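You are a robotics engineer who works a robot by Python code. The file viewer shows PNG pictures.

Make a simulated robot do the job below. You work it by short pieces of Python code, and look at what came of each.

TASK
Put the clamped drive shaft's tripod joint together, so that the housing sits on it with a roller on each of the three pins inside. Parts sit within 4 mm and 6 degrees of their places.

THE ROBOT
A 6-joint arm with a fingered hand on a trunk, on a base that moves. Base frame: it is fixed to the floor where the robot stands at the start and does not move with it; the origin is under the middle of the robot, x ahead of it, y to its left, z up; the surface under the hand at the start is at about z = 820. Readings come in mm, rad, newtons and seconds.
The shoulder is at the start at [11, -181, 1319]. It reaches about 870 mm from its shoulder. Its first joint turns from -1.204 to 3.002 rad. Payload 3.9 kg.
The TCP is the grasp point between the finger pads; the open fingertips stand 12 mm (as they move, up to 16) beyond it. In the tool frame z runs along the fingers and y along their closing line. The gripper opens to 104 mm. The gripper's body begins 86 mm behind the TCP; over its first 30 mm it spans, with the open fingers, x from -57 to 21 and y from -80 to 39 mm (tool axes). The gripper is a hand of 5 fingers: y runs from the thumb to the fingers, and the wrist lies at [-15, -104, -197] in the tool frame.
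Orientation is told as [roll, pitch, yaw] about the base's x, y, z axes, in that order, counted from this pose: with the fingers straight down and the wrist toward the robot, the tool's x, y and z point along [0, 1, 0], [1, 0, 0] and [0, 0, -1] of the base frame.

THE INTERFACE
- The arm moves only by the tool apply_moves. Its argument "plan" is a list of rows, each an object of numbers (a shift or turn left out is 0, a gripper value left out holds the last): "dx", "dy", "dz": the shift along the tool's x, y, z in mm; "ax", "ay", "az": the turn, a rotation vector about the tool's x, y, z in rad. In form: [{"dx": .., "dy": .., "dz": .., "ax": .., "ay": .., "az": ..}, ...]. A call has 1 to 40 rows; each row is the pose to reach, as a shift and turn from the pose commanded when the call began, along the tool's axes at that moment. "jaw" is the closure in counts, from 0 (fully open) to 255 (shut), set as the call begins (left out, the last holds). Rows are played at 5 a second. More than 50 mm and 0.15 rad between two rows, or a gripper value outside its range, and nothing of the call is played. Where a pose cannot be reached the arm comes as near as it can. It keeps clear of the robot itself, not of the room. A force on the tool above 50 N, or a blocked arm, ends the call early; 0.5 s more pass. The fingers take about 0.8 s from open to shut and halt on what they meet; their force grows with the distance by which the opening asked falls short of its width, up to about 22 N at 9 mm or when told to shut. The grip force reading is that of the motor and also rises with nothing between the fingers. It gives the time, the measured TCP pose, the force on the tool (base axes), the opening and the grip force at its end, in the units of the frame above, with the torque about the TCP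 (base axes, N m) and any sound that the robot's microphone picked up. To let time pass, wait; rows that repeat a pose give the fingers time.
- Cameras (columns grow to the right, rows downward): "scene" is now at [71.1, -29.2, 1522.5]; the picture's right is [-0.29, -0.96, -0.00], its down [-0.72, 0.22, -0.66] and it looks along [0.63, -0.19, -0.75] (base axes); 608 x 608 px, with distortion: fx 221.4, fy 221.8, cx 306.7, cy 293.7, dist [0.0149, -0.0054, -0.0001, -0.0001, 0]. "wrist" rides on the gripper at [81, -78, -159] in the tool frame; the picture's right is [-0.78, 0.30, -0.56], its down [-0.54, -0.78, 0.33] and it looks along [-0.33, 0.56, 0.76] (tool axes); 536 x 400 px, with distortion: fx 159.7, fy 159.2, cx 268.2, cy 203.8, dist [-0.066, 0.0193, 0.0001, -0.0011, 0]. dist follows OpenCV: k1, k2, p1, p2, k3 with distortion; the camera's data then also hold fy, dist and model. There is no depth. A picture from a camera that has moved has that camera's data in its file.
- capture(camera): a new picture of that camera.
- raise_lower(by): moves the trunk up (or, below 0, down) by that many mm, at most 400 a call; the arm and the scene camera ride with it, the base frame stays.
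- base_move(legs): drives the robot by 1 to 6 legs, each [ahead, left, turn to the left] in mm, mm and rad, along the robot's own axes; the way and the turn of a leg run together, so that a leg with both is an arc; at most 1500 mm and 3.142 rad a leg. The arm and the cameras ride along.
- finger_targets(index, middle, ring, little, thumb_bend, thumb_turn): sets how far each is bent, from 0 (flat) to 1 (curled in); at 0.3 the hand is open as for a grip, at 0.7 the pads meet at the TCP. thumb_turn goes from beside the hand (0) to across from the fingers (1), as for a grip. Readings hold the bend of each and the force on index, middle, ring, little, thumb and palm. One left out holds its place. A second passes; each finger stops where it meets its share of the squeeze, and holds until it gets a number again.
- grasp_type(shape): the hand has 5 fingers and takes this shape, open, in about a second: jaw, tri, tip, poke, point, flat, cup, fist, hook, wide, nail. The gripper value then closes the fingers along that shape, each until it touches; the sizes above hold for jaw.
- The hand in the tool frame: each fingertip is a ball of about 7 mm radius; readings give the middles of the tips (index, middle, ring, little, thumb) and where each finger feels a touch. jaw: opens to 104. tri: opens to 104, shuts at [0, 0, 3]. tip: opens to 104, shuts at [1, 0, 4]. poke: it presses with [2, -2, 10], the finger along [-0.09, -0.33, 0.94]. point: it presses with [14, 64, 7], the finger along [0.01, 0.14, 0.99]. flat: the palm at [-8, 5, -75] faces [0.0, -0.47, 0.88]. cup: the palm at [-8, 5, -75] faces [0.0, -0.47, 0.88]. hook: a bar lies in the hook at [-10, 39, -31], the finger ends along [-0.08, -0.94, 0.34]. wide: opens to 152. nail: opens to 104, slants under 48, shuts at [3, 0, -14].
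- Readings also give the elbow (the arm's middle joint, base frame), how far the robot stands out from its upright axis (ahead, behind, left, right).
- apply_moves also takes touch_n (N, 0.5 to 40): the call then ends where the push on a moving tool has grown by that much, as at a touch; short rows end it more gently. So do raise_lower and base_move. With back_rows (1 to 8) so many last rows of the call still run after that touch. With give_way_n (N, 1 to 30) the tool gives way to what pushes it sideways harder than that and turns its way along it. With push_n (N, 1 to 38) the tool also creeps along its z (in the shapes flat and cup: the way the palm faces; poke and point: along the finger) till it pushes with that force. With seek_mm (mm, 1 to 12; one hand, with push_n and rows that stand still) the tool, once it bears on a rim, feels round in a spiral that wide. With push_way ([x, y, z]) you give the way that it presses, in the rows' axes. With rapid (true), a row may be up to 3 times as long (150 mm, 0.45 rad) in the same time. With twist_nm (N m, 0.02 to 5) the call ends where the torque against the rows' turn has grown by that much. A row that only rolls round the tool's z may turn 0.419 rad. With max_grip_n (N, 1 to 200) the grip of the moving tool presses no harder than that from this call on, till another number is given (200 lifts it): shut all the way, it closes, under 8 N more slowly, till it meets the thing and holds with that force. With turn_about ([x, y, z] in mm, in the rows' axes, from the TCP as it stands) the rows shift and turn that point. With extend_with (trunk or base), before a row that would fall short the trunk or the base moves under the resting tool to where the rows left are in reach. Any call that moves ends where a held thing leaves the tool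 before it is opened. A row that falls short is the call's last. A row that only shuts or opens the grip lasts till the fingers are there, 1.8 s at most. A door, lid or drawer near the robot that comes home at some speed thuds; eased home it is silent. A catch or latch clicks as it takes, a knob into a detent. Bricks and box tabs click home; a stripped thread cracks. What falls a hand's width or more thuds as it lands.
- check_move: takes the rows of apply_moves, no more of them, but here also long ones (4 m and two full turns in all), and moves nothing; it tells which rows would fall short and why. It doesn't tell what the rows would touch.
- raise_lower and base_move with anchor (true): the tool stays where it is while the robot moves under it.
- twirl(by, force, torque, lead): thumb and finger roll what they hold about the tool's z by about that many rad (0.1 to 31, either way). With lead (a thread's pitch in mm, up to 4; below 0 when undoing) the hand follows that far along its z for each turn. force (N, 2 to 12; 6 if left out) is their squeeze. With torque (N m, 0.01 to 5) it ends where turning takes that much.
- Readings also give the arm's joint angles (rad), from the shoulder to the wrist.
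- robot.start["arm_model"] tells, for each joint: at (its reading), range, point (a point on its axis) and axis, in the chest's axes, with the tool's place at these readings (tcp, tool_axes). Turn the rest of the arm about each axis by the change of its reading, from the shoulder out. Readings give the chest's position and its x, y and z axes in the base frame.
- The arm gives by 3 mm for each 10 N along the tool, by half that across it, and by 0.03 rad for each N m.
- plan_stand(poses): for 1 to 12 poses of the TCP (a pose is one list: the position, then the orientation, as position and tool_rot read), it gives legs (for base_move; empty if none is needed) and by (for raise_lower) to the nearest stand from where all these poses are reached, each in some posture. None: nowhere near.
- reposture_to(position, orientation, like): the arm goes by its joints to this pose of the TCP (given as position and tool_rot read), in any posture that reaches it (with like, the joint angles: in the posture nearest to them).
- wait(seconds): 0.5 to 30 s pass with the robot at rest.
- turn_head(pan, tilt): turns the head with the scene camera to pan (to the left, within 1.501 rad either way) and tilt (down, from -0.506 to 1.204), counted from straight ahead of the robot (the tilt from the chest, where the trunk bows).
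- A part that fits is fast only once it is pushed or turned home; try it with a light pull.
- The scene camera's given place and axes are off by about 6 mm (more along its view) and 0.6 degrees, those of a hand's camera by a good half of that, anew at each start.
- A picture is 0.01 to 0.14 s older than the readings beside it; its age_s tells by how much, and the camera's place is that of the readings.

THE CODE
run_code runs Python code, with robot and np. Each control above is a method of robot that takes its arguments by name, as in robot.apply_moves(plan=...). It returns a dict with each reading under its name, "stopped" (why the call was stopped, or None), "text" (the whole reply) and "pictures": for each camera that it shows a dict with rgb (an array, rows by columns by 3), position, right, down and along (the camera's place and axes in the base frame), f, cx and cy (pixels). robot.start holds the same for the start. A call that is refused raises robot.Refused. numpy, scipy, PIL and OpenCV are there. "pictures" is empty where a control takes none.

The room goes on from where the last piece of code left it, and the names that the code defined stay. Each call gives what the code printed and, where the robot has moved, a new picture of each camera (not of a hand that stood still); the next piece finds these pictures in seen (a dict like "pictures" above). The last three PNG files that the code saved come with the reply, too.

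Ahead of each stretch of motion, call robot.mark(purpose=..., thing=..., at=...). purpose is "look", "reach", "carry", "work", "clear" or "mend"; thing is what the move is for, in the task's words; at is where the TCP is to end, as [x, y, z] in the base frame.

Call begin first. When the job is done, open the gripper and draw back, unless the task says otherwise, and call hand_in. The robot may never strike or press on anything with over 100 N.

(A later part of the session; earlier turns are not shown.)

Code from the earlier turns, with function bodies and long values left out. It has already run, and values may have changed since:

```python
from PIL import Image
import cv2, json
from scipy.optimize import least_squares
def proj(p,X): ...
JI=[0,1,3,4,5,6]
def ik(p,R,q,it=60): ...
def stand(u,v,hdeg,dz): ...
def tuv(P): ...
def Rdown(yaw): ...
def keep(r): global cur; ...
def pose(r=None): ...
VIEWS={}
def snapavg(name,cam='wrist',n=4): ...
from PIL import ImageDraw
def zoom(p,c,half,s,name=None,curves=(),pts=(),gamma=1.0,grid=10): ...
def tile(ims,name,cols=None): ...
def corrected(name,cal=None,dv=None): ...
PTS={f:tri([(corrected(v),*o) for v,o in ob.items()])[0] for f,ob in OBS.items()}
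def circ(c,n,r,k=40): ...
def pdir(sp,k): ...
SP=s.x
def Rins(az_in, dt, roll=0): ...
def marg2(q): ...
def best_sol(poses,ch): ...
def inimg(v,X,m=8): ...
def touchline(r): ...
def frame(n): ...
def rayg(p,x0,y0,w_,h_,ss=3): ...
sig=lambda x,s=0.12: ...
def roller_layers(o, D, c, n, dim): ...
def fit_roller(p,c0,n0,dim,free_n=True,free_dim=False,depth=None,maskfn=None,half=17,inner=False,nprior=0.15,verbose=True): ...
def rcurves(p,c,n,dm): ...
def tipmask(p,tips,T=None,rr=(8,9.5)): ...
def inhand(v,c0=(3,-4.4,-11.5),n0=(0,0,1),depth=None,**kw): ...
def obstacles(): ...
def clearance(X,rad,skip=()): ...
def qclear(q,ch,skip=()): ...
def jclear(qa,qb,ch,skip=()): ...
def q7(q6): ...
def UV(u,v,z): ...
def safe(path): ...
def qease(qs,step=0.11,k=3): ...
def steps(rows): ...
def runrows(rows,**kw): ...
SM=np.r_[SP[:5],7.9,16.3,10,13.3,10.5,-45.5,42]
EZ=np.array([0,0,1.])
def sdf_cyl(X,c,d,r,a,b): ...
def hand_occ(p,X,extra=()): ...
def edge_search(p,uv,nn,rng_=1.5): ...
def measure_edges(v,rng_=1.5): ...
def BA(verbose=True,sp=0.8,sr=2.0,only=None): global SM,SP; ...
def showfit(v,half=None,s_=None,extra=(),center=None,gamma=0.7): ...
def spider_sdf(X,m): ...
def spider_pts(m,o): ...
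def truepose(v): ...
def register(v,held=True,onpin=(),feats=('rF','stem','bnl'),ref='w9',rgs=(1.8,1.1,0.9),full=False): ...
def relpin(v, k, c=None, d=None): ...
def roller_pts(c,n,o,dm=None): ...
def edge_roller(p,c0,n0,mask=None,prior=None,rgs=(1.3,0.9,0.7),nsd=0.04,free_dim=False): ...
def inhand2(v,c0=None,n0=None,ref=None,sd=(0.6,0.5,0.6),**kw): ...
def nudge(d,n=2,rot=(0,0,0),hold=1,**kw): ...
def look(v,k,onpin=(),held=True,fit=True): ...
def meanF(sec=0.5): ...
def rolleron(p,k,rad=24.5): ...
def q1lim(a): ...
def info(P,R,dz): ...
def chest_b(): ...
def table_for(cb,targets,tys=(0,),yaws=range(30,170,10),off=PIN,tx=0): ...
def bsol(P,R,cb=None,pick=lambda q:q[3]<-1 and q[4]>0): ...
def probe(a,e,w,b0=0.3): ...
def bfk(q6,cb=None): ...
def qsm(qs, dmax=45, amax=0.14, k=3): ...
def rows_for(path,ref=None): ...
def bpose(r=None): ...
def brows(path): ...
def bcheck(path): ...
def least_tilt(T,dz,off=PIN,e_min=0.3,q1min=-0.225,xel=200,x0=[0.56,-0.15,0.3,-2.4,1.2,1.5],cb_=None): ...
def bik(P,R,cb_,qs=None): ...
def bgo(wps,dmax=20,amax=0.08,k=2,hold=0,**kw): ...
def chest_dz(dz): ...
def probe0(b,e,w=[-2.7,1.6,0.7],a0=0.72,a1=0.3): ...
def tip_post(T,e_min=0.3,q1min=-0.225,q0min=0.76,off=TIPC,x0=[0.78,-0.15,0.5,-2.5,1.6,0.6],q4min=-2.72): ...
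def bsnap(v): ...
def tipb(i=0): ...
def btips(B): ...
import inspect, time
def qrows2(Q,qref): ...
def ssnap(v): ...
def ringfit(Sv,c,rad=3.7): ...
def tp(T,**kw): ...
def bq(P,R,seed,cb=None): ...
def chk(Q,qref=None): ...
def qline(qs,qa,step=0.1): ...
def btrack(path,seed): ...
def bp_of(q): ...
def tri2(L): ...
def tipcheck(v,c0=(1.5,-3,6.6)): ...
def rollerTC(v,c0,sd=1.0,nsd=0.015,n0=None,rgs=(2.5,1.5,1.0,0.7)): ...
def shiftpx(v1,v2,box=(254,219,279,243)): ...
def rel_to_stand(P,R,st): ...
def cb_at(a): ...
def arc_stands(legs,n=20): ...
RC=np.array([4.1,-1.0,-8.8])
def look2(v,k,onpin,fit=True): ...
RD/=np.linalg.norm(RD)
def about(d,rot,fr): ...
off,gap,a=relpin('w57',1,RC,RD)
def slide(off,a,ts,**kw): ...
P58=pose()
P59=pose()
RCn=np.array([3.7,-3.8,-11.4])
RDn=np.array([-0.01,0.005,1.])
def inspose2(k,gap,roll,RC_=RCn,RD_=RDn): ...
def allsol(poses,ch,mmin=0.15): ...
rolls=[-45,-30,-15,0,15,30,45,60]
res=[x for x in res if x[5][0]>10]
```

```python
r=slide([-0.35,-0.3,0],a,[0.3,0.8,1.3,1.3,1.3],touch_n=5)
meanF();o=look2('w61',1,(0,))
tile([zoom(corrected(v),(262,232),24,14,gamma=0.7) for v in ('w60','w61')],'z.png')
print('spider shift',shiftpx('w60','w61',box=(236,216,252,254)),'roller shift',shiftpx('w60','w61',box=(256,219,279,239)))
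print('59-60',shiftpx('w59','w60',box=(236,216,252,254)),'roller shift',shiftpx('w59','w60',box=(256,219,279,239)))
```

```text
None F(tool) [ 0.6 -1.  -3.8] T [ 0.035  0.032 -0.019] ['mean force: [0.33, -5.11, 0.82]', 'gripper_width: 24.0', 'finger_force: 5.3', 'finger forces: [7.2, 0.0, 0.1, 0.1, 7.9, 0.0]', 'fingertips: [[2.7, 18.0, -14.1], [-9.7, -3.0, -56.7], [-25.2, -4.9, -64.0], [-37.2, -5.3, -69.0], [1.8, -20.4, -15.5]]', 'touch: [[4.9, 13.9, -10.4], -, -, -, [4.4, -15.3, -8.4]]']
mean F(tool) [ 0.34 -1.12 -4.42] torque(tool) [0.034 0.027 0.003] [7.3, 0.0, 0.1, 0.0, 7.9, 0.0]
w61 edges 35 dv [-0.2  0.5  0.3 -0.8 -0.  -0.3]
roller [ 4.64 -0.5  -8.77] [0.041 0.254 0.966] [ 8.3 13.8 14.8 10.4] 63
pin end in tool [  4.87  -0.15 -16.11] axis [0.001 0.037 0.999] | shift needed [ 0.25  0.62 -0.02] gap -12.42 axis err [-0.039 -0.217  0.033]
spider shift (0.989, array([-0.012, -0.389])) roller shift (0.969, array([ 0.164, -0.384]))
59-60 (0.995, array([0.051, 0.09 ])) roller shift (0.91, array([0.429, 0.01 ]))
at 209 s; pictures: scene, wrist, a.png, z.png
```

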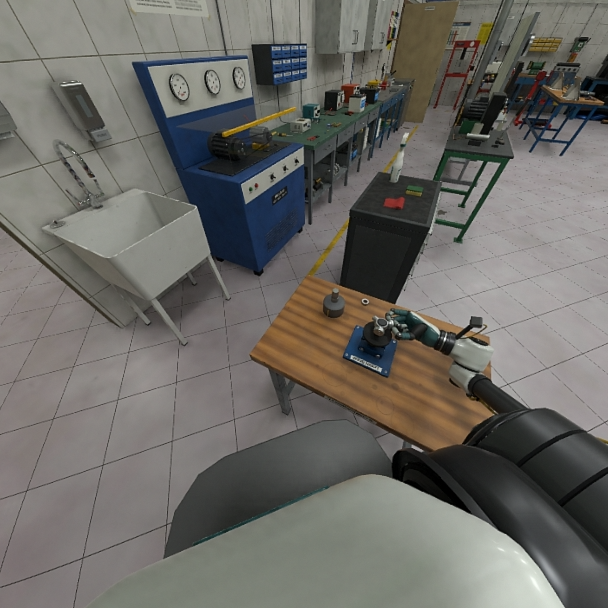

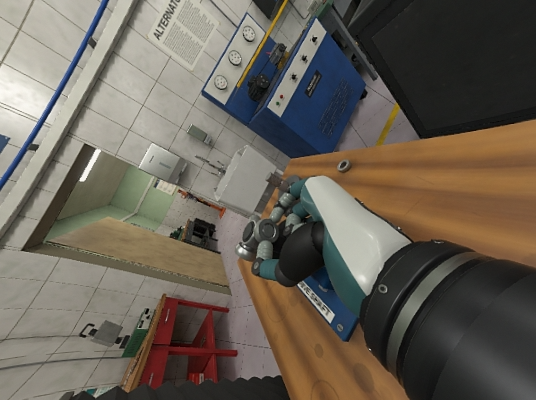

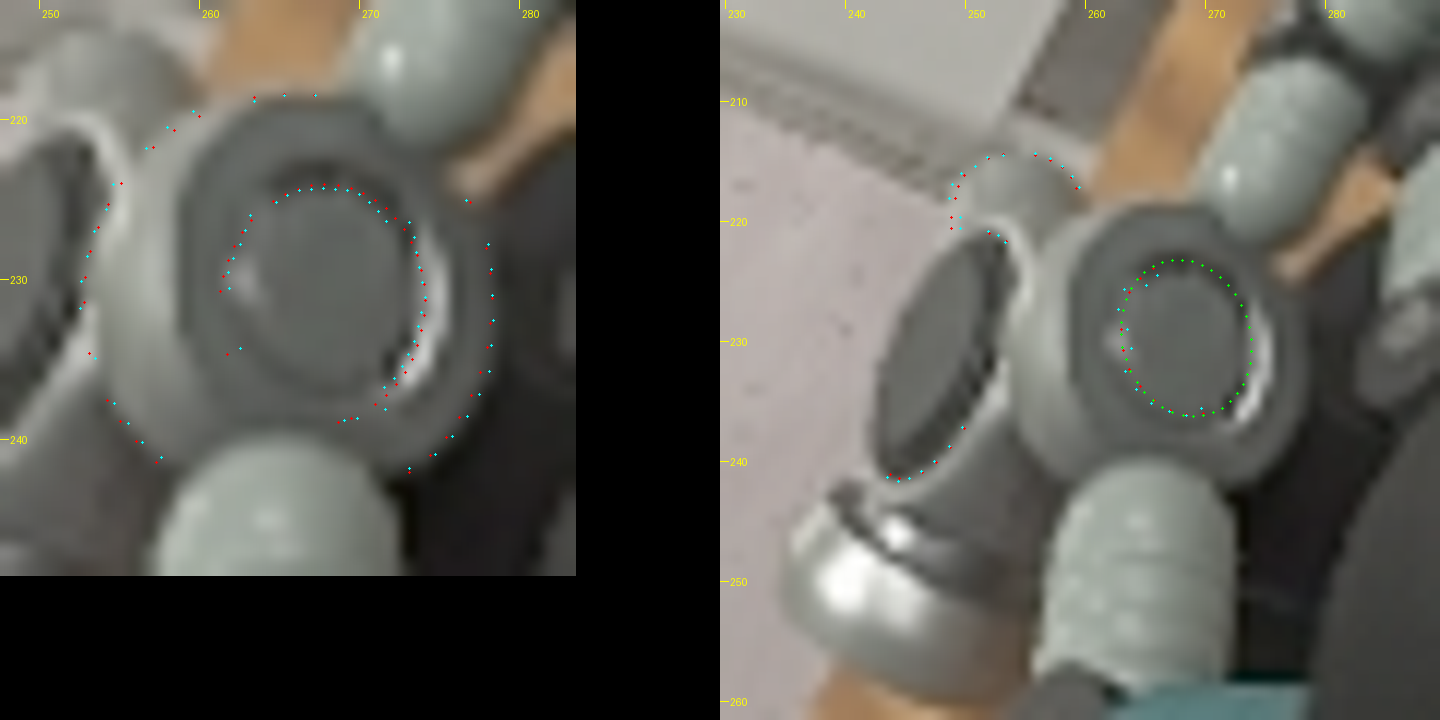

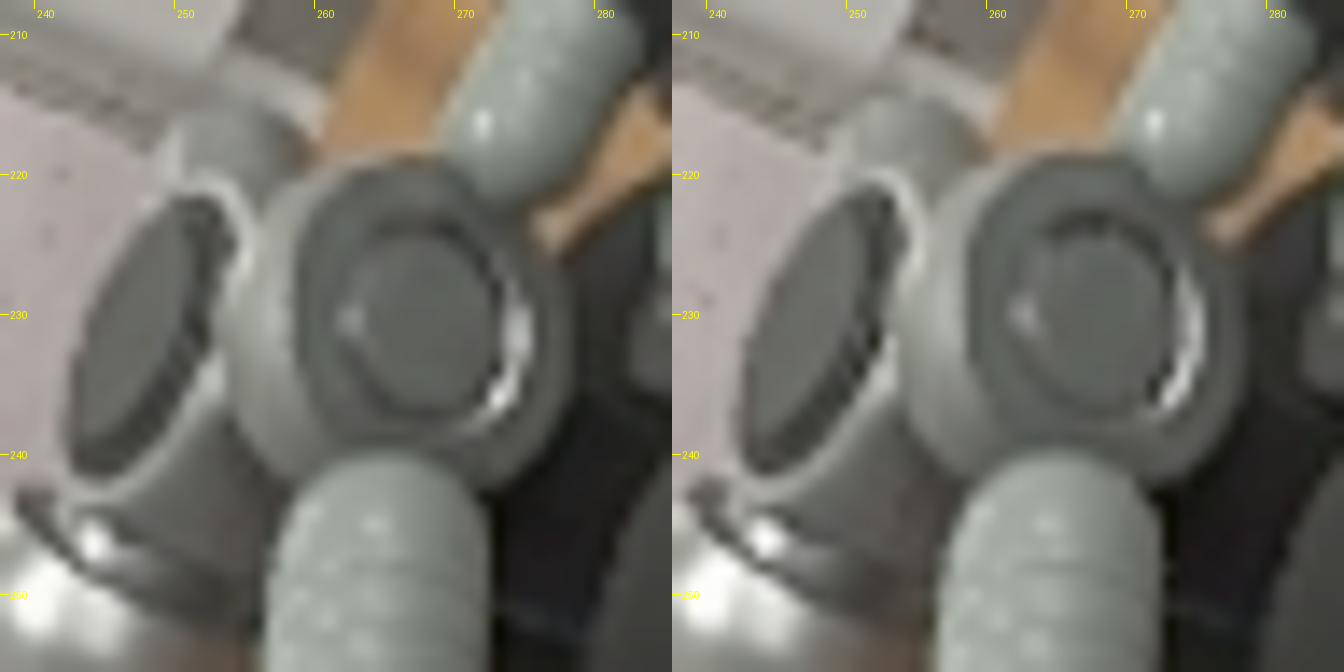

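```python
rF=PTS['rF'];print(rF,tuv(rF))
def pickpose(yaw,z=813.6):
    R=Rdown(yaw);return np.r_[rF[:2],z]-2.2*R[:,0],R
for st in [(440,655,-85),(380,655,-85),(440,655,-95),(480,655,-90)]:
  for dz in (0,-60,-110):
    ch=stand(*st,dz);print(st,dz)
    yaws=list(range(-260,100,20))
    A_=allsol([pickpose(y) for y in yaws],ch,0.2)
    for y,L in zip(yaws,A_):
        for q,m in L:
            cl=qclear(q,ch,skip=('table',))
            if cl[0]>15 and q[5]>0: print('   yaw',y,round(m,2),q[JI].round(2),cl)
```

```text
[ 787.666 -131.982  829.67 ] [404.623  73.326]
(440, 655, -85) 0
   yaw -200 0.22 [ 0.68  0.06  0.86  2.59  1.79 -1.23] (30.8, 'housing', 13)
   yaw -180 0.32 [ 0.52  0.05  1.15  2.54  1.69 -1.58] (27.7, 'housing', 13)
   yaw -160 0.25 [ 0.39  0.09  1.35  2.61  1.54 -1.89] (34.2, 'housing', 13)
   yaw -60 0.56 [ 0.29  0.42  1.16 -2.31  0.97  2.39] (17.8, 'housing', 7)
(440, 655, -85) -60
   yaw -160 0.25 [ 0.4   0.1   1.52  2.62  1.7  -1.99] (34.2, 'housing', 13)
   yaw -60 0.47 [ 0.3   0.48  1.34 -2.32  1.11  2.53] (17.8, 'housing', 7)
(440, 655, -85) -110
   yaw -60 0.38 [ 0.33  0.53  1.45 -2.31  1.23  2.62] (17.8, 'housing', 7)
(380, 655, -85) 0
   yaw -180 0.31 [ 0.63 -0.05  0.96  2.46  1.66 -1.49] (27.7, 'housing', 13)
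   yaw -160 0.28 [ 0.48 -0.04  1.21  2.49  1.52 -1.84] (34.2, 'housing', 13)
   yaw -140 0.23 [ 0.37  0.01  1.36  2.63  1.36 -2.17] (44.3, 'housing', 11)
   yaw -60 0.4 [ 0.35  0.3   1.14 -2.46  0.98  2.45] (17.8, 'housing', 7)
(380, 655, -85) -60
   yaw -160 0.27 [ 0.48 -0.04  1.4   2.48  1.67 -1.96] (34.2, 'housing', 13)
   yaw -140 0.22 [ 0.38  0.02  1.54  2.64  1.52 -2.26] (42.9, 'stem', 32)
   yaw -60 0.38 [ 0.36  0.34  1.32 -2.48  1.14  2.57] (17.8, 'housing', 7)
(380, 655, -85) -110
   yaw -160 0.22 [ 0.51 -0.05  1.53  2.46  1.79 -2.05] (34.2, 'housing', 13)
   yaw -140 0.22 [ 0.42  0.02  1.65  2.65  1.65 -2.33] (33.3, 'stem', 32)
   yaw -60 0.35 [ 0.4   0.38  1.44 -2.48  1.27  2.65] (17.8, 'housing', 7)
(440, 655, -95) 0
   yaw -180 0.24 [ 0.64 -0.12  0.95  2.4   1.57 -1.59] (27.7, 'housing', 13)
   yaw -160 0.22 [ 0.48 -0.1   1.19  2.46  1.42 -1.96] (34.2, 'housing', 13)
   yaw -140 0.22 [ 0.38 -0.04  1.33  2.64  1.26 -2.31] (44.3, 'housing', 11)
   yaw -60 0.42 [ 0.44  0.23  1.02 -2.44  1.02  2.25] (17.8, 'housing', 7)
(440, 655, -95) -60
   yaw -180 0.22 [ 0.61 -0.14  1.19  2.37  1.73 -1.74] (27.7, 'housing', 13)
   yaw -160 0.2 [ 0.48 -0.11  1.39  2.46  1.58 -2.08] (34.2, 'housing', 13)
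   yaw -140 0.21 [ 0.39 -0.05  1.51  2.65  1.43 -2.4 ] (44.3, 'housing', 11)
   yaw -60 0.39 [ 0.44  0.26  1.22 -2.47  1.18  2.38] (17.8, 'housing', 7)
(440, 655, -95) -110
   yaw -140 0.21 [ 0.43 -0.05  1.62  2.66  1.56 -2.46] (40.1, 'stem', 32)
(480, 655, -90) 0
   yaw -200 0.26 [ 0.68  0.04  0.87  2.56  1.75 -1.3 ] (30.8, 'housing', 13)
   yaw -180 0.33 [ 0.51  0.04  1.16  2.53  1.64 -1.64] (27.7, 'housing', 13)
   yaw -160 0.24 [ 0.39  0.08  1.34  2.62  1.49 -1.96] (34.2, 'housing', 13)
   yaw -80 0.22 [ 0.26  0.38  1.26 -2.55  0.94  2.78] (17.5, 'housing', 7)
   yaw -60 0.59 [ 0.34  0.4   1.09 -2.28  1.    2.27] (17.8, 'housing', 7)
(480, 655, -90) -60
   yaw -180 0.2 [ 0.51  0.04  1.36  2.52  1.8  -1.76] (27.7, 'housing', 13)
   yaw -160 0.23 [ 0.4   0.09  1.52  2.63  1.65 -2.06] (34.2, 'housing', 13)
   yaw -60 0.57 [ 0.34  0.46  1.27 -2.29  1.14  2.41] (17.8, 'housing', 7)
(480, 655, -90) -110
   yaw -160 0.23 [ 0.43  0.1   1.63  2.63  1.78 -2.13] (34.2, 'housing', 13)
   yaw -60 0.49 [ 0.37  0.5   1.39 -2.29  1.25  2.51] (17.8, 'housing', 7)
at 209 s; pictures: none, as the robot has not moved
```

```python
H0=np.array([PTS['stem'][0],PTS['stem'][1],865.])
L=[]
for v in VIEWS:
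    if v=='s33' or 'position' not in VIEWS[v]: continue
    try:
        p=corrected(v);d=np.linalg.norm(p['position']-H0)
        if inimg(v,H0):
            dv=p['position']-H0;L.append((round(p['f']/d,2),v,round(np.degrees(np.arctan2(dv[1],dv[0]))),round(np.degrees(np.arcsin(dv[2]/d))),bool(hand_occ(p,H0[None])[0]) if v[0]=='w' else False))
    except Exception as e: pass
L.sort(reverse=True);print(L)
ims=[]
for s_,v,az,el,occ in [x for x in L if not x[4]][:9]:
    p=corrected(v);h=int(75*s_)+2;im=zoom(p,proj(p,H0+[0,0,5])[0],h,10,gamma=0.7).resize((450,450),Image.BICUBIC);ImageDraw.Draw(im).text((200,435),f'{v} az{az} el{el}',fill='red');ims.append(im)
tile(ims,'z.png',cols=3)
```

```text
[(np.float64(0.78), 'w16', 102, 32, False), (np.float64(0.78), 'w15', 102, 32, False), (np.float64(0.78), 'w14', 102, 31, False), (np.float64(0.78), 'w13', 101, 31, False), (np.float64(0.68), 'w12', 103, 41, False), (np.float64(0.45), 'w23', -178, 32, False), (np.float64(0.45), 'w22', -179, 31, False), (np.float64(0.45), 'w17', 124, 45, True), (np.float64(0.44), 'w21', -179, 31, False), (np.float64(0.44), 'w20', -179, 31, False), (np.float64(0.43), 'w19', -179, 31, False), (np.float64(0.4), 'w11', 129, 59, False), (np.float64(0.39), 'w60', -120, 28, True), (np.float64(0.39), 'w18', 172, 28, False), (np.float64(0.38), 'w61', -120, 28, True), (np.float64(0.38), 'w59', -120, 28, True), (np.float64(0.38), 'w58', -119, 28, True), (np.float64(0.38), 'w25', 178, 29, False), (np.float64(0.37), 'w57', -118, 27, False), (np.float64(0.35), 'w56', -114, 25, False), (np.float64(0.34), 'w9', -131, 47, False), (np.float64(0.34), 'w55', -120, 43, True), (np.float64(0.32), 'w7b', -122, 27, False), (np.float64(0.32), 'w7', -122, 27, False), (np.float64(0.32), 'w2', -140, 25, False), (np.float64(0.31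), 'w1', -152, 44, False), (np.float64(0.29), 'w8', -132, 28, False), (np.float64(0.25), 'w10', -178, 32, False), (np.float64(0.25), 's9', -172, 49, False), (np.float64(0.25), 's8', -172, 48, False), (np.float64(0.25), 's7b', -172, 48, False), (np.float64(0.25), 's7', -172, 48, False), (np.float64(0.25), 's25', 136, 47, False), (np.float64(0.25), 's2', -172, 48, False), (np.float64(0.25), 's18', 136, 47, False), (np.float64(0.25), 's11', 136, 47, False), (np.float64(0.25), 's1', -172, 48, False), (np.float64(0.24), 's0', -178, 44, False), (np.float64(0.2), 'w54', -169, 6, True), (np.float64(0.2), 's10', 165, 36, False)]
at 209 s; pictures: z.png
```

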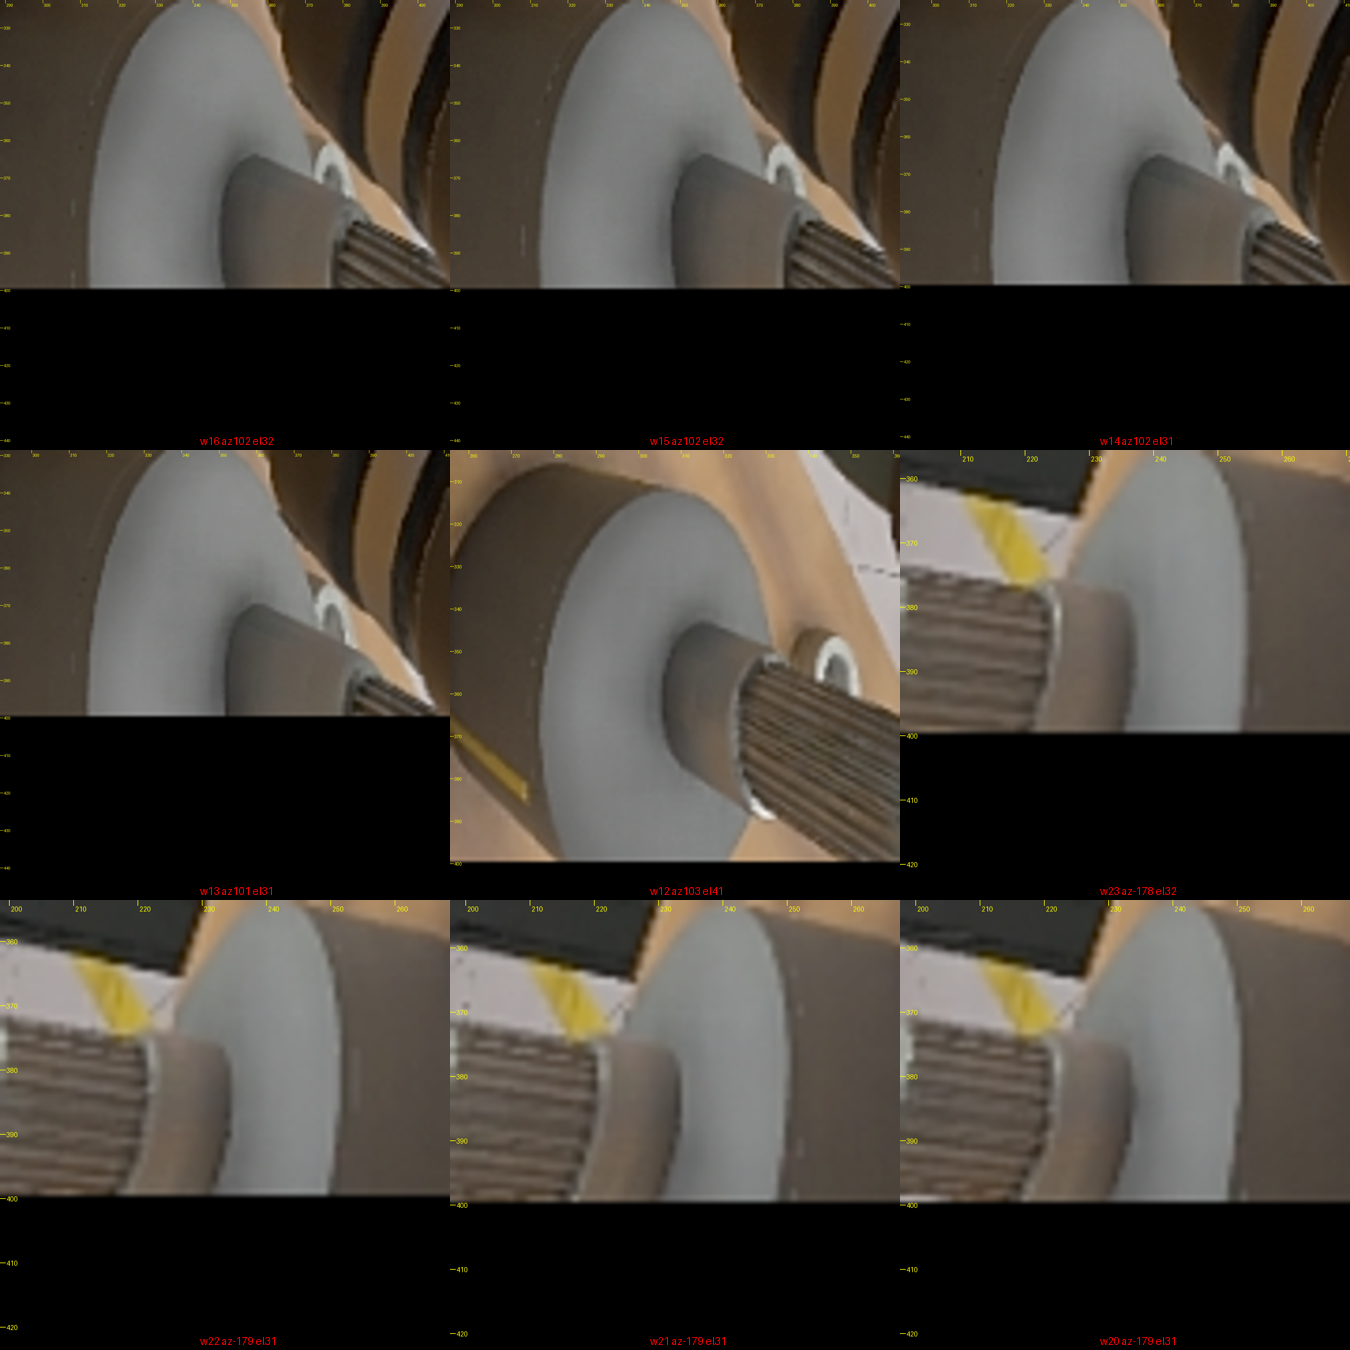

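```python
HM=np.array([738.2,-7.8,42.,872.,15.,895.,12.,930.,880.])  # x,y,Rbody,ztop edge,Rneck,zneck top,Rstem,zstem top,z neck foot
def hcurves(p,h,z0=820):
    c=lambda z:np.array([h[0],h[1],z]);E=np.array([0,0,1.])
    return [(proj(p,circ(c(z0),E,h[2],72)),'red'),(proj(p,circ(c(h[3]),E,h[2],72)),'red'),(proj(p,circ(c(h[8]),E,h[4],40)),'cyan'),(proj(p,circ(c(h[5]),E,h[4],40)),'cyan'),(proj(p,circ(c(h[7]),E,h[6],40)),'lime')]
ims=[]
for v in ('w12','w11','w9','w18','w57','w2'):
    p=corrected(v);X=np.r_[[proj(p,circ(np.r_[HM[:2],820],np.array([0,0,1.]),44)),proj(p,circ(np.r_[HM[:2],935],np.array([0,0,1.]),14))]].reshape(-1,2)
    c=(X.min(0)+X.max(0))/2;h=int(np.ptp(X,axis=0).max()/2)+3;s_=max(3,250//h)
    im=zoom(p,c,h,s_,gamma=0.7,curves=hcurves(p,HM)).resize((500,500),Image.BICUBIC);ImageDraw.Draw(im).text((200,485),v,fill='red');ims.append(im)
tile(ims,'z.png',cols=3)
```

```text
at 209 s; pictures: z.png
```

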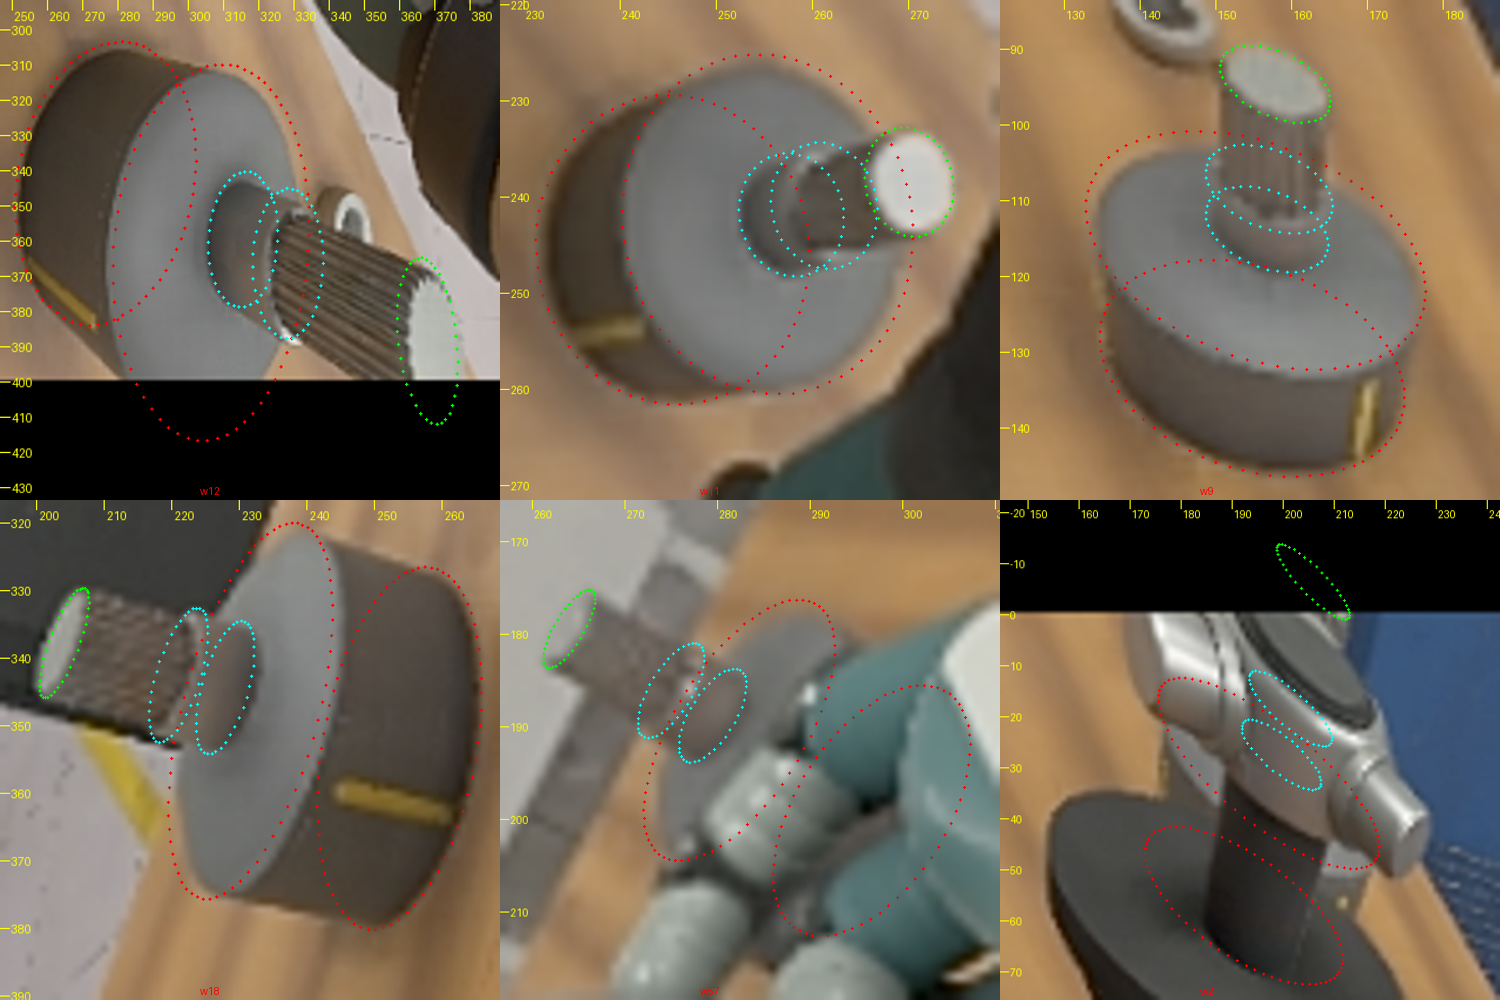

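```python
def hous_pts(h,o,z0=820.):
    # visible outline of the housing standing upright: bottom arc, top edge, side silhouettes, stem top
    c=np.array([h[0],h[1],0.]);v=(o-c)*[1,1,0];D=np.linalg.norm(v);a0=np.arctan2(v[1],v[0]);b=np.arccos(h[2]/D)
    t=a0+np.linspace(-b+0.1,b-0.1,28);e=np.c_[np.cos(t),np.sin(t),0*t];T=np.c_[-np.sin(t),np.cos(t),0*t]
    P=[c+e*h[2]+[0,0,z0],c+e*h[2]+[0,0,z0+h[3]-820]];TT=[T,T]
    for s_ in (-1,1):
        e1=np.array([np.cos(a0+s_*b),np.sin(a0+s_*b),0]);P.append(c+e1*h[2]+np.linspace(z0+5,z0+h[3]-825,10)[:,None]*EZ);TT.append(np.tile(EZ,(10,1)))
        b2=np.arccos(h[6]/D);e1=np.array([np.cos(a0+s_*b2),np.sin(a0+s_*b2),0]);P.append(c+e1*h[6]+np.linspace(z0+86,z0+106,5)[:,None]*EZ);TT.append(np.tile(EZ,(5,1)))
    t=np.linspace(0,2*np.pi,20,endpoint=False);P.append(c+np.c_[np.cos(t),np.sin(t),0*t]*(h[6]-0.5)+[0,0,z0+h[7]-820]);TT.append(np.c_[-np.sin(t),np.cos(t),0*t])
    return np.concatenate(P),np.concatenate(TT)
HM=np.array([738.2,-7.8,40.7,869.,14.5,896.,11.5,930.,878.])
hv=['w12','w11','w9','w18','w1','w8','w10']
dvs={v:np.zeros(2) for v in hv}
for rg in (2.0,1.2,0.8):
    E_={}
    for v in hv:
        p=corrected(v);X,T=hous_pts(HM,p['position']);uv=proj(p,X);t=proj(p,X+T*0.2)-uv;t/=np.linalg.norm(t,axis=1,keepdims=True);nn=np.c_[-t[:,1],t[:,0]]
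        vis=(uv[:,0]>4)&(uv[:,0]<531)&(uv[:,1]>4)&(uv[:,1]<395)&~hand_occ(p,X)
        i=np.where(vis)[0]
        if len(i)<20: continue
        off_,g=edge_search(p,uv[i]+dvs[v],nn[i],rg);k=g>9;E_[v]=(i[k],(uv[i]+dvs[v]+off_[:,None]*nn[i])[k],nn[i][k],np.minimum(g[k]/30,1))
    vs=list(E_);ix=[0,1,2,3,6,7]
    def res(x):
        h=HM.copy();h[ix]=x[:6];o=[x[6:]/0.5]
        for j,v in enumerate(vs):
            p=corrected(v);i,m,nn,w_=E_[v];o.append(((proj(p,hous_pts(h,p['position'])[0][i])+x[6+2*j:8+2*j]-m)*nn).sum(1)*w_/0.4)
        return np.concatenate(o)
    s=least_squares(res,np.r_[HM[ix],np.concatenate([dvs[v] for v in vs])],loss='soft_l1');HM[ix]=s.x[:6]
    for j,v in enumerate(vs): dvs[v]=s.x[6+2*j:8+2*j]
print(HM.round(2),{v:(len(E_[v][0]),dvs[v].round(2)) for v in vs})
def unroll(p,h,duv=0,z0=820.,az=(0,360),step=0.25,dR=0.):
    A=np.radians(np.arange(az[0],az[1],step));Z=np.linspace(z0+50,z0-1,60)
    X=np.stack(np.broadcast_arrays(h[0]+(h[2]+dR)*np.cos(A)[None],h[1]+(h[2]+dR)*np.sin(A)[None],Z[:,None]),-1)
    uv=(proj(p,X.reshape(-1,3))+duv).astype(np.float32).reshape(len(Z),len(A),2)
    im=cv2.remap(p['rgb'],uv[...,0],uv[...,1],cv2.INTER_CUBIC)
    n=np.c_[np.cos(A),np.sin(A)];d=p['position'][:2]-X[0,:,:2];cs_=(n*d).sum(1)/np.linalg.norm(d,axis=1);im[:,cs_<0.05]=0
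    return im,np.degrees(A),cs_
def marks(p,h,duv=0,z0=820.,dR=0.3):
    im,A,cs_=unroll(p,h,duv,z0,dR=dR);f=im[14:46].astype(float);y=((f[...,0]+f[...,1])/2-f[...,2]).mean(0);out=[]
    from scipy.signal import find_peaks
    for i in find_peaks(y*(cs_>0.25),prominence=12,height=25)[0]:
        sl=slice(max(0,i-32),i+33);b=np.median(np.r_[y[max(0,i-48):max(1,i-28)],y[i+28:i+48]]);w=np.clip(y[sl]-b-0.25*(y[i]-b),0,None)
        if w.sum()>0: out.append((round(float((A[sl]*w).sum()/w.sum()),1),round(float(cs_[i]),2),round(float(y[i]-b))))
    return out,im
rows_=[]
for v in vs:
    m,im=marks(corrected(v),HM,dvs[v]);print(v,m);rows_.append((255*(im/255.)**0.7).astype(np.uint8))
Image.fromarray(np.concatenate(rows_)).save('z.png')
```

```text
[736.92  -7.83  40.7  867.79  14.5  896.    11.74 930.95 878.  ] {'w12': (51, array([0.25, 0.39])), 'w11': (88, array([ 0.34, -0.38])), 'w9': (104, array([ 0.52, -0.18])), 'w18': (102, array([-0.41,  0.15])), 'w1': (93, array([ 0.42, -0.2 ])), 'w8': (73, array([ 0.31, -0.08])), 'w10': (103, array([ 0.62, -0.22]))}
w12 [(36.3, 0.25, 8), (152.5, 0.48, 41)]
w11 [(152.0, 0.88, 23), (196.8, 0.25, 7)]
w9 [(157.2, 0.25, 10), (272.0, 0.67, 42)]
w18 [(151.8, 0.93, 54)]
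w1 [(134.7, 0.25, 2), (279.5, 0.25, 7)]
w8 [(271.7, 0.69, 22)]
w10 [(108.0, 0.25, 7), (151.5, 0.83, 15), (256.9, 0.25, 7)]
at 209 s; pictures: z.png
```

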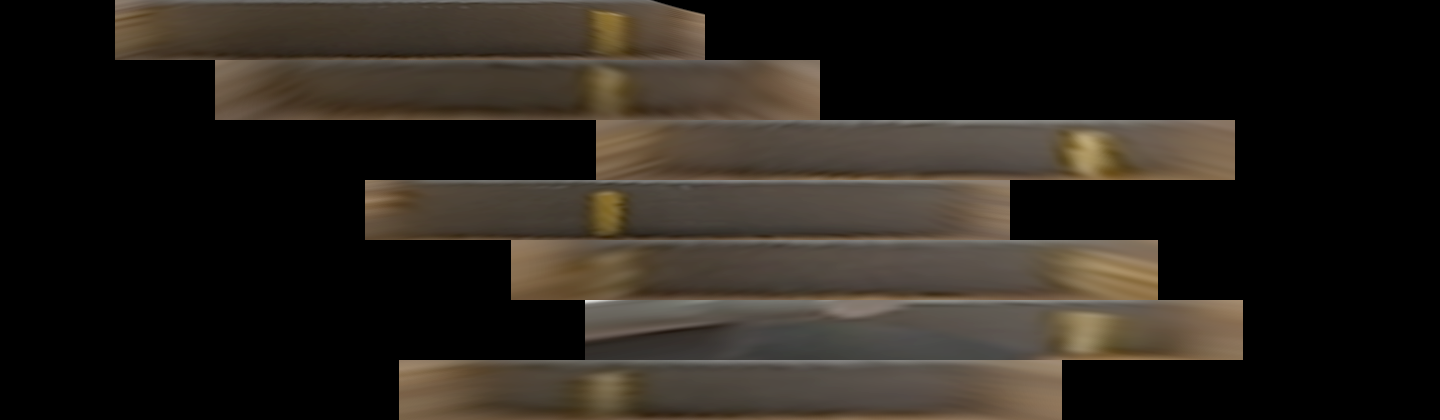

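```python
HC=np.array([736.9,-7.8]);HAZ=151.9
def hpick(yaw,z=910.): return np.r_[HC,z],Rdown(yaw)
def hplace(yaw,zb): return np.r_[SP[:2],zb+90],Rdown(yaw+9.4)
def chain(poses,ch,q):
    out=[];m=9
    for P_ in poses:
        q,ok=ik(ch[1].T@(P_[0]-ch[0]),ch[1].T@P_[1],q,60)
        if not ok: return None,-1
        out.append(q.copy());m=min(m,marg2(q)[0])
    return out,m
t0=time.time();R_=[]
yaws=list(range(-260,100,20));rolls=[0,15,30,45,60]
for st in [(u,v,h) for u in (300,360,420,480) for v in (655,) for h in (-105,-95,-85,-75,-65)]:
  for dz in (30,0,-60):
    ch=stand(*st,dz)
    A1=allsol([pickpose(y) for y in yaws],ch,0.15);A2=allsol([inspose2(2,0,ro) for ro in rolls],ch,0.15);A2b=allsol([inspose2(2,45,ro) for ro in rolls],ch,0.15)
    A3=allsol([hpick(y) for y in yaws],ch,0.15);A4=allsol([hplace(y,1005) for y in yaws],ch,0.15);A5=allsol([hplace(y,940) for y in yaws],ch,0.15)
    for sg in (1,-1):
        c1=[(y,q,m) for y,L in zip(yaws,A1) for q,m in L if q[5]*sg>0 and qclear(q,ch,skip=('table',))[0]>15]
        c2=[(ro,q,min(m,max([m2 for q2,m2 in Lb if np.abs(q2-q).max()<0.6]+[-1]))) for ro,L,Lb in zip(rolls,A2,A2b) for q,m in L if q[5]*sg>0 and qclear(q,ch,skip=('spider','shaft','boot'))[0]>18]
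        c3=[]
        for y,L,L4,L5 in zip(yaws,A3,A4,A5):
            for q,m in L:
                if q[5]*sg<0: continue
                m4=[(m2,q2) for q2,m2 in L4 if q2[5]*sg>0 and np.abs(q2-q).max()<1.3];m5=[m2 for q2,m2 in L5 if q2[5]*sg>0 and np.abs(q2-q).max()<1.3]
                if m4 and m5: c3.append((y,q,min(m,max(x[0] for x in m4),max(m5))))
        best=None
        for a1 in c1:
            for a2 in c2:
                for a3 in c3:
                    mm=min(a1[2],a2[2],a3[2]);dist=np.abs(a1[1]-a2[1]).max()+np.abs(a2[1]-a3[1]).max()
                    sc=min(mm,0.3)*10-dist
                    if mm>0.15 and (best is None or sc>best[0]): best=(sc,mm,dist,a1,a2,a3)
        if best: R_.append((st,dz,sg)+best)
print(time.time()-t0)
for x in sorted(R_,key=lambda x:-x[3])[:14]:
    print(x[0],x[1],x[2],'m',round(x[4],2),'dist',round(x[5],2),*[(a[0],a[1][JI].round(2).tolist()) for a in x[6:]])
print('q4>0 only')
for x in sorted([x for x in R_ if x[2]>0],key=lambda x:-x[3])[:6]:
    print(x[0],x[1],x[2],'m',round(x[4],2),'dist',round(x[5],2),*[(a[0],a[1][JI].round(2).tolist()) for a in x[6:]])
```

```text
12.239190101623535
(300, 655, -65) 30 -1 m 0.32 dist 3.54 (-40, [0.21, 0.35, 1.37, 0.69, -1.04, -0.6]) (60, [0.23, 0.16, 1.3, -0.87, -1.58, -2.14]) (-20, [-0.27, 0.85, 2.04, 1.11, -1.04, -0.51])
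(420, 655, -75) 30 -1 m 0.31 dist 3.64 (-40, [0.2, 0.42, 1.37, 0.85, -1.1, -0.8]) (60, [0.16, 0.23, 1.37, -0.8, -1.44, -2.24]) (-40, [-0.47, 1.06, 2.07, 1.07, -0.75, -0.25])
(360, 655, -65) 30 -1 m 0.33 dist 3.7 (-40, [0.08, 0.5, 1.46, 0.84, -1.0, -0.59]) (60, [0.1, 0.29, 1.43, -0.74, -1.59, -2.14]) (-20, [-0.65, 1.35, 2.06, 1.37, -0.49, -0.48])
(300, 655, -65) 0 -1 m 0.33 dist 3.71 (-40, [0.2, 0.38, 1.48, 0.68, -1.11, -0.53]) (60, [0.24, 0.17, 1.39, -0.86, -1.64, -2.22]) (-20, [-0.3, 0.98, 2.11, 1.16, -0.98, -0.42])
(360, 655, -75) 30 -1 m 0.27 dist 3.53 (-40, [0.3, 0.28, 1.3, 0.7, -1.12, -0.78]) (60, [0.26, 0.1, 1.27, -0.93, -1.44, -2.22]) (-40, [-0.22, 0.68, 2.06, 0.87, -1.12, -0.33])
(480, 655, -85) 30 -1 m 0.31 dist 3.9 (-40, [0.34, 0.33, 1.22, 0.85, -1.2, -1.0]) (60, [0.23, 0.17, 1.29, -0.85, -1.28, -2.32]) (-60, [-0.3, 0.81, 2.04, 0.84, -0.96, -0.12])
(360, 655, -75) 0 -1 m 0.27 dist 3.68 (-40, [0.28, 0.3, 1.41, 0.7, -1.19, -0.71]) (60, [0.26, 0.1, 1.36, -0.92, -1.5, -2.3]) (-40, [-0.23, 0.77, 2.14, 0.91, -1.12, -0.24])
(420, 655, -75) 0 -1 m 0.32 dist 3.95 (-40, [0.18, 0.45, 1.47, 0.86, -1.16, -0.72]) (60, [0.16, 0.24, 1.46, -0.78, -1.5, -2.31]) (-40, [-0.64, 1.37, 2.13, 1.04, -0.49, 0.0])
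(480, 655, -85) 0 -1 m 0.32 dist 4.06 (-40, [0.33, 0.36, 1.34, 0.85, -1.26, -0.92]) (60, [0.24, 0.18, 1.39, -0.82, -1.34, -2.4]) (-60, [-0.34, 0.94, 2.11, 0.87, -0.93, -0.01])
(420, 655, -85) 30 -1 m 0.23 dist 3.62 (-40, [0.4, 0.21, 1.19, 0.71, -1.19, -0.96]) (60, [0.3, 0.04, 1.22, -0.98, -1.3, -2.3]) (-40, [-0.07, 0.59, 1.97, 0.95, -1.28, -0.57])
(360, 655, -75) -60 -1 m 0.28 dist 4.22 (-20, [0.4, 0.37, 1.44, 0.89, -1.48, -0.96]) (60, [0.3, 0.12, 1.51, -0.91, -1.61, -2.45]) (-40, [-0.26, 1.04, 2.26, 1.02, -1.03, -0.03])
(360, 655, -75) -60 1 m 0.2 dist 3.52 (-160, [0.42, 0.13, 1.49, 2.61, 1.79, -1.86]) (0, [0.31, 0.16, 1.54, 1.67, 1.74, -0.28]) (-20, [-0.86, 1.92, 1.89, -0.27, 0.28, 1.43])
(480, 655, -95) 30 -1 m 0.2 dist 3.53 (-60, [0.41, 0.1, 1.18, 0.51, -1.09, -0.75]) (60, [0.37, -0.0, 1.13, -1.01, -1.15, -2.36]) (-60, [0.0, 0.43, 1.94, 0.73, -1.32, -0.44])
(300, 655, -75) 30 -1 m 0.18 dist 3.37 (-40, [0.4, 0.15, 1.19, 0.57, -1.1, -0.77]) (60, [0.36, -0.01, 1.13, -1.04, -1.45, -2.17]) (-40, [-0.05, 0.38, 2.02, 0.67, -1.34, -0.42])
q4>0 only
(360, 655, -75) -60 1 m 0.2 dist 3.52 (-160, [0.42, 0.13, 1.49, 2.61, 1.79, -1.86]) (0, [0.31, 0.16, 1.54, 1.67, 1.74, -0.28]) (-20, [-0.86, 1.92, 1.89, -0.27, 0.28, 1.43])
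(420, 655, -85) 0 1 m 0.24 dist 4.63 (-200, [0.73, 0.02, 0.77, 2.57, 1.77, -1.19]) (0, [0.37, 0.07, 1.27, 1.64, 1.56, -0.07]) (-40, [-0.03, 0.81, 1.65, -1.87, 1.13, 2.32])
(420, 655, -85) 30 1 m 0.28 dist 5.06 (-180, [0.58, 0.02, 0.96, 2.51, 1.59, -1.49]) (0, [0.4, 0.07, 1.12, 1.63, 1.55, 0.05]) (-40, [-0.04, 0.75, 1.59, -1.9, 1.1, 2.24])
(360, 655, -75) 30 1 m 0.27 dist 4.99 (-180, [0.58, 0.09, 0.95, 2.59, 1.66, -1.38]) (0, [0.36, 0.13, 1.18, 1.69, 1.7, 0.03]) (-40, [-0.19, 0.87, 1.69, -1.89, 0.92, 2.47])
(360, 655, -75) 0 1 m 0.25 dist 4.9 (-180, [0.55, 0.09, 1.09, 2.58, 1.76, -1.44]) (0, [0.33, 0.14, 1.32, 1.69, 1.72, -0.08]) (-40, [-0.19, 0.96, 1.76, -1.86, 0.92, 2.56])
(480, 655, -95) 0 1 m 0.23 dist 4.89 (-200, [0.77, -0.05, 0.71, 2.49, 1.67, -1.28]) (0, [0.43, 0.02, 1.18, 1.59, 1.4, -0.04]) (-60, [0.05, 0.72, 1.66, -2.06, 1.14, 2.54])
at 209 s; pictures: none, as the robot has not moved
```

```python
for st,dz,seed,rl in [((300,655,-65),0,[0.24,0.17,1.39,-0.86,-1.64,-2.22],(30,45,60)),((400,655,-82),0,[0.33,0.14,1.32,1.69,1.72,-0.08],(0,10,20,30))]:
    ch=stand(*st,dz)
    for ro in rl:
        Q,m=chain([inspose2(2,g,ro) for g in (-11,0,45,80)],ch,q7(seed))
        if Q is None: print(st,ro,None);continue
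        R=inspose2(2,0,ro)[1]
        print(st,ro,'m',round(m,2),Q[0][JI].round(2),'x',R[:,0].round(2),'y',R[:,1].round(2),[qclear(q,ch,skip=('spider','shaft')) for q in Q],[qclear(q,ch,skip=('spider','shaft','boot')) for q in Q[:1]])
```

```text
(300, 655, -65) 30 m 0.18 [ 0.33  0.17  1.08 -1.08 -1.73 -2.5 ] x [-0.32  0.38  0.87] y [-0.58  0.65 -0.5 ] [(-3.5, 'stem', 32), (4.1, 'stem', 32), (3.7, 'stem', 19), (-14.4, 'stem', 16)] [(-3.5, 'stem', 32)]
(300, 655, -65) 45 m 0.24 [ 0.3   0.18  1.23 -0.96 -1.68 -2.36] x [-0.46  0.54  0.71] y [-0.47  0.53 -0.71] [(5.4, 'boot', 9), (10.2, 'boot', 2), (11.3, 'stem', 18), (-9.0, 'stem', 16)] [(8.5, 'stem', 32)]
(300, 655, -65) 60 m 0.22 [ 0.25  0.19  1.37 -0.84 -1.63 -2.21] x [-0.56  0.66  0.5 ] y [-0.33  0.37 -0.87] [(3.2, 'boot', 9), (4.6, 'boot', 2), (16.2, 'stem', 18), (-10.1, 'stem', 15)] [(20.5, 'stem', 32)]
(400, 655, -82) 0 m 0.19 [ 0.38  0.11  1.25  1.66  1.6  -0.06] x [0.01 0.01 1.  ] y [-0.66  0.75  0.  ] [(9.1, 'boot', 10), (18.1, 'boot', 10), (-4.8, 'stem', 21), (-20.5, 'stem', 19)] [(26.1, 'stem', 22)]
(400, 655, -82) 10 m 0.2 [0.38 0.12 1.31 1.78 1.6  0.03] x [-0.11  0.14  0.98] y [-0.65  0.74 -0.17] [(7.0, 'boot', 10), (16.4, 'boot', 10), (-3.5, 'stem', 19), (-19.2, 'stem', 19)] [(31.9, 'stem', 22)]
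(400, 655, -82) 20 m 0.21 [0.37 0.15 1.38 1.91 1.61 0.12] x [-0.22  0.26  0.94] y [-0.62  0.7  -0.34] [(6.0, 'boot', 10), (15.6, 'boot', 10), (-0.6, 'stem', 19), (-15.2, 'stem', 19)] [(37.7, 'stem', 22)]
(400, 655, -82) 30 m 0.23 [0.35 0.17 1.44 2.04 1.61 0.21] x [-0.32  0.38  0.87] y [-0.58  0.65 -0.5 ] [(6.1, 'boot', 10), (15.7, 'boot', 10), (3.7, 'stem', 19), (-14.4, 'stem', 16)] [(43.4, 'stem', 22)]
at 209 s; pictures: none, as the robot has not moved
```

```python
Pn,Rn=pose()
robot.mark(purpose='clear', thing='second roller', at=[float(t) for t in Pn-60*Rn[:,2]])
rows=[dict(dz=-0.6,dy=-0.3),dict(dz=-1.2,dy=-0.5),dict(dz=-1.4,dy=-0.5),dict(dz=-1.4,dy=-0.5),dict(dz=-4,dy=-0.6),dict(dz=-11,dy=-0.8),dict(dz=-22,dy=-1),dict(dz=-36,dx=3,dy=-1),dict(dz=-48,dx=10,dy=-1),dict(dz=-55,dx=20,dy=-1),dict(dz=-58,dx=28,dy=-1)]
r=runrows(rows,jaw=144);print(cur['fingertips'])
snapavg('w62');register('w62',held=False,onpin=(0,1),feats=())
p=corrected('w62')
tile([showfit('w62',half=30,s_=12,extra=rolleron(p,0)+rolleron(p,1)),zoom(p,proj(p,SM[:3]-[0,0,8])[0],30,12,gamma=0.7)],'a.png')
```

```text
(np.float64(14.3), np.float64(0.0), 11)
stopped: None | clock: 212.8 | position: [599.8, -209.9, 996.3] | tool_rot: [1.575, 0.138, 0.236] | contact_force: [-0.1, 0.5, -0.5] | wrist_torque: [0.0, 0.06, 0.01] | gripper_width: 45.5 | finger_force: 0.1 | fingertips: [[0.9, 30.0, -13.9], [-8.3, -3.1, -47.0], [-25.1, -6.8, -54.8], [-35.7, -8.1, -62.8], [0.7, -31.6, -15.1]] | finger forces: [0.0, 0.1, 0.0, 0.0, 0.0, 0.0] | joint angles: [-0.485, 0.984, 0.0, 1.267, -0.15, 1.098, 2.571] | robot x, y, heading: [117.8, 18.6, 0.44] | chest position: [91.4, 3.1, 1315.9]
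['gripper_width: 45.5', 'finger_force: 0.1', 'finger forces: [0.0, 0.1, 0.0, 0.0, 0.0, 0.0]', 'fingertips: [[0.9, 30.0, -13.9], [-8.3, -3.1, -47.0], [-25.1, -6.8, -54.8], [-35.7, -8.1, -62.8], [0.7, -31.6, -15.1]]']
[[0.9, 30.0, -13.9], [-8.3, -3.1, -47.0], [-25.1, -6.8, -54.8], [-35.7, -8.1, -62.8], [0.7, -31.6, -15.1]]
w62 edges 32 dv [ 0.3  0.5 -0.1 -0.6 -0.2 -0.7]
at 213 s; pictures: scene, wrist, a.png
```

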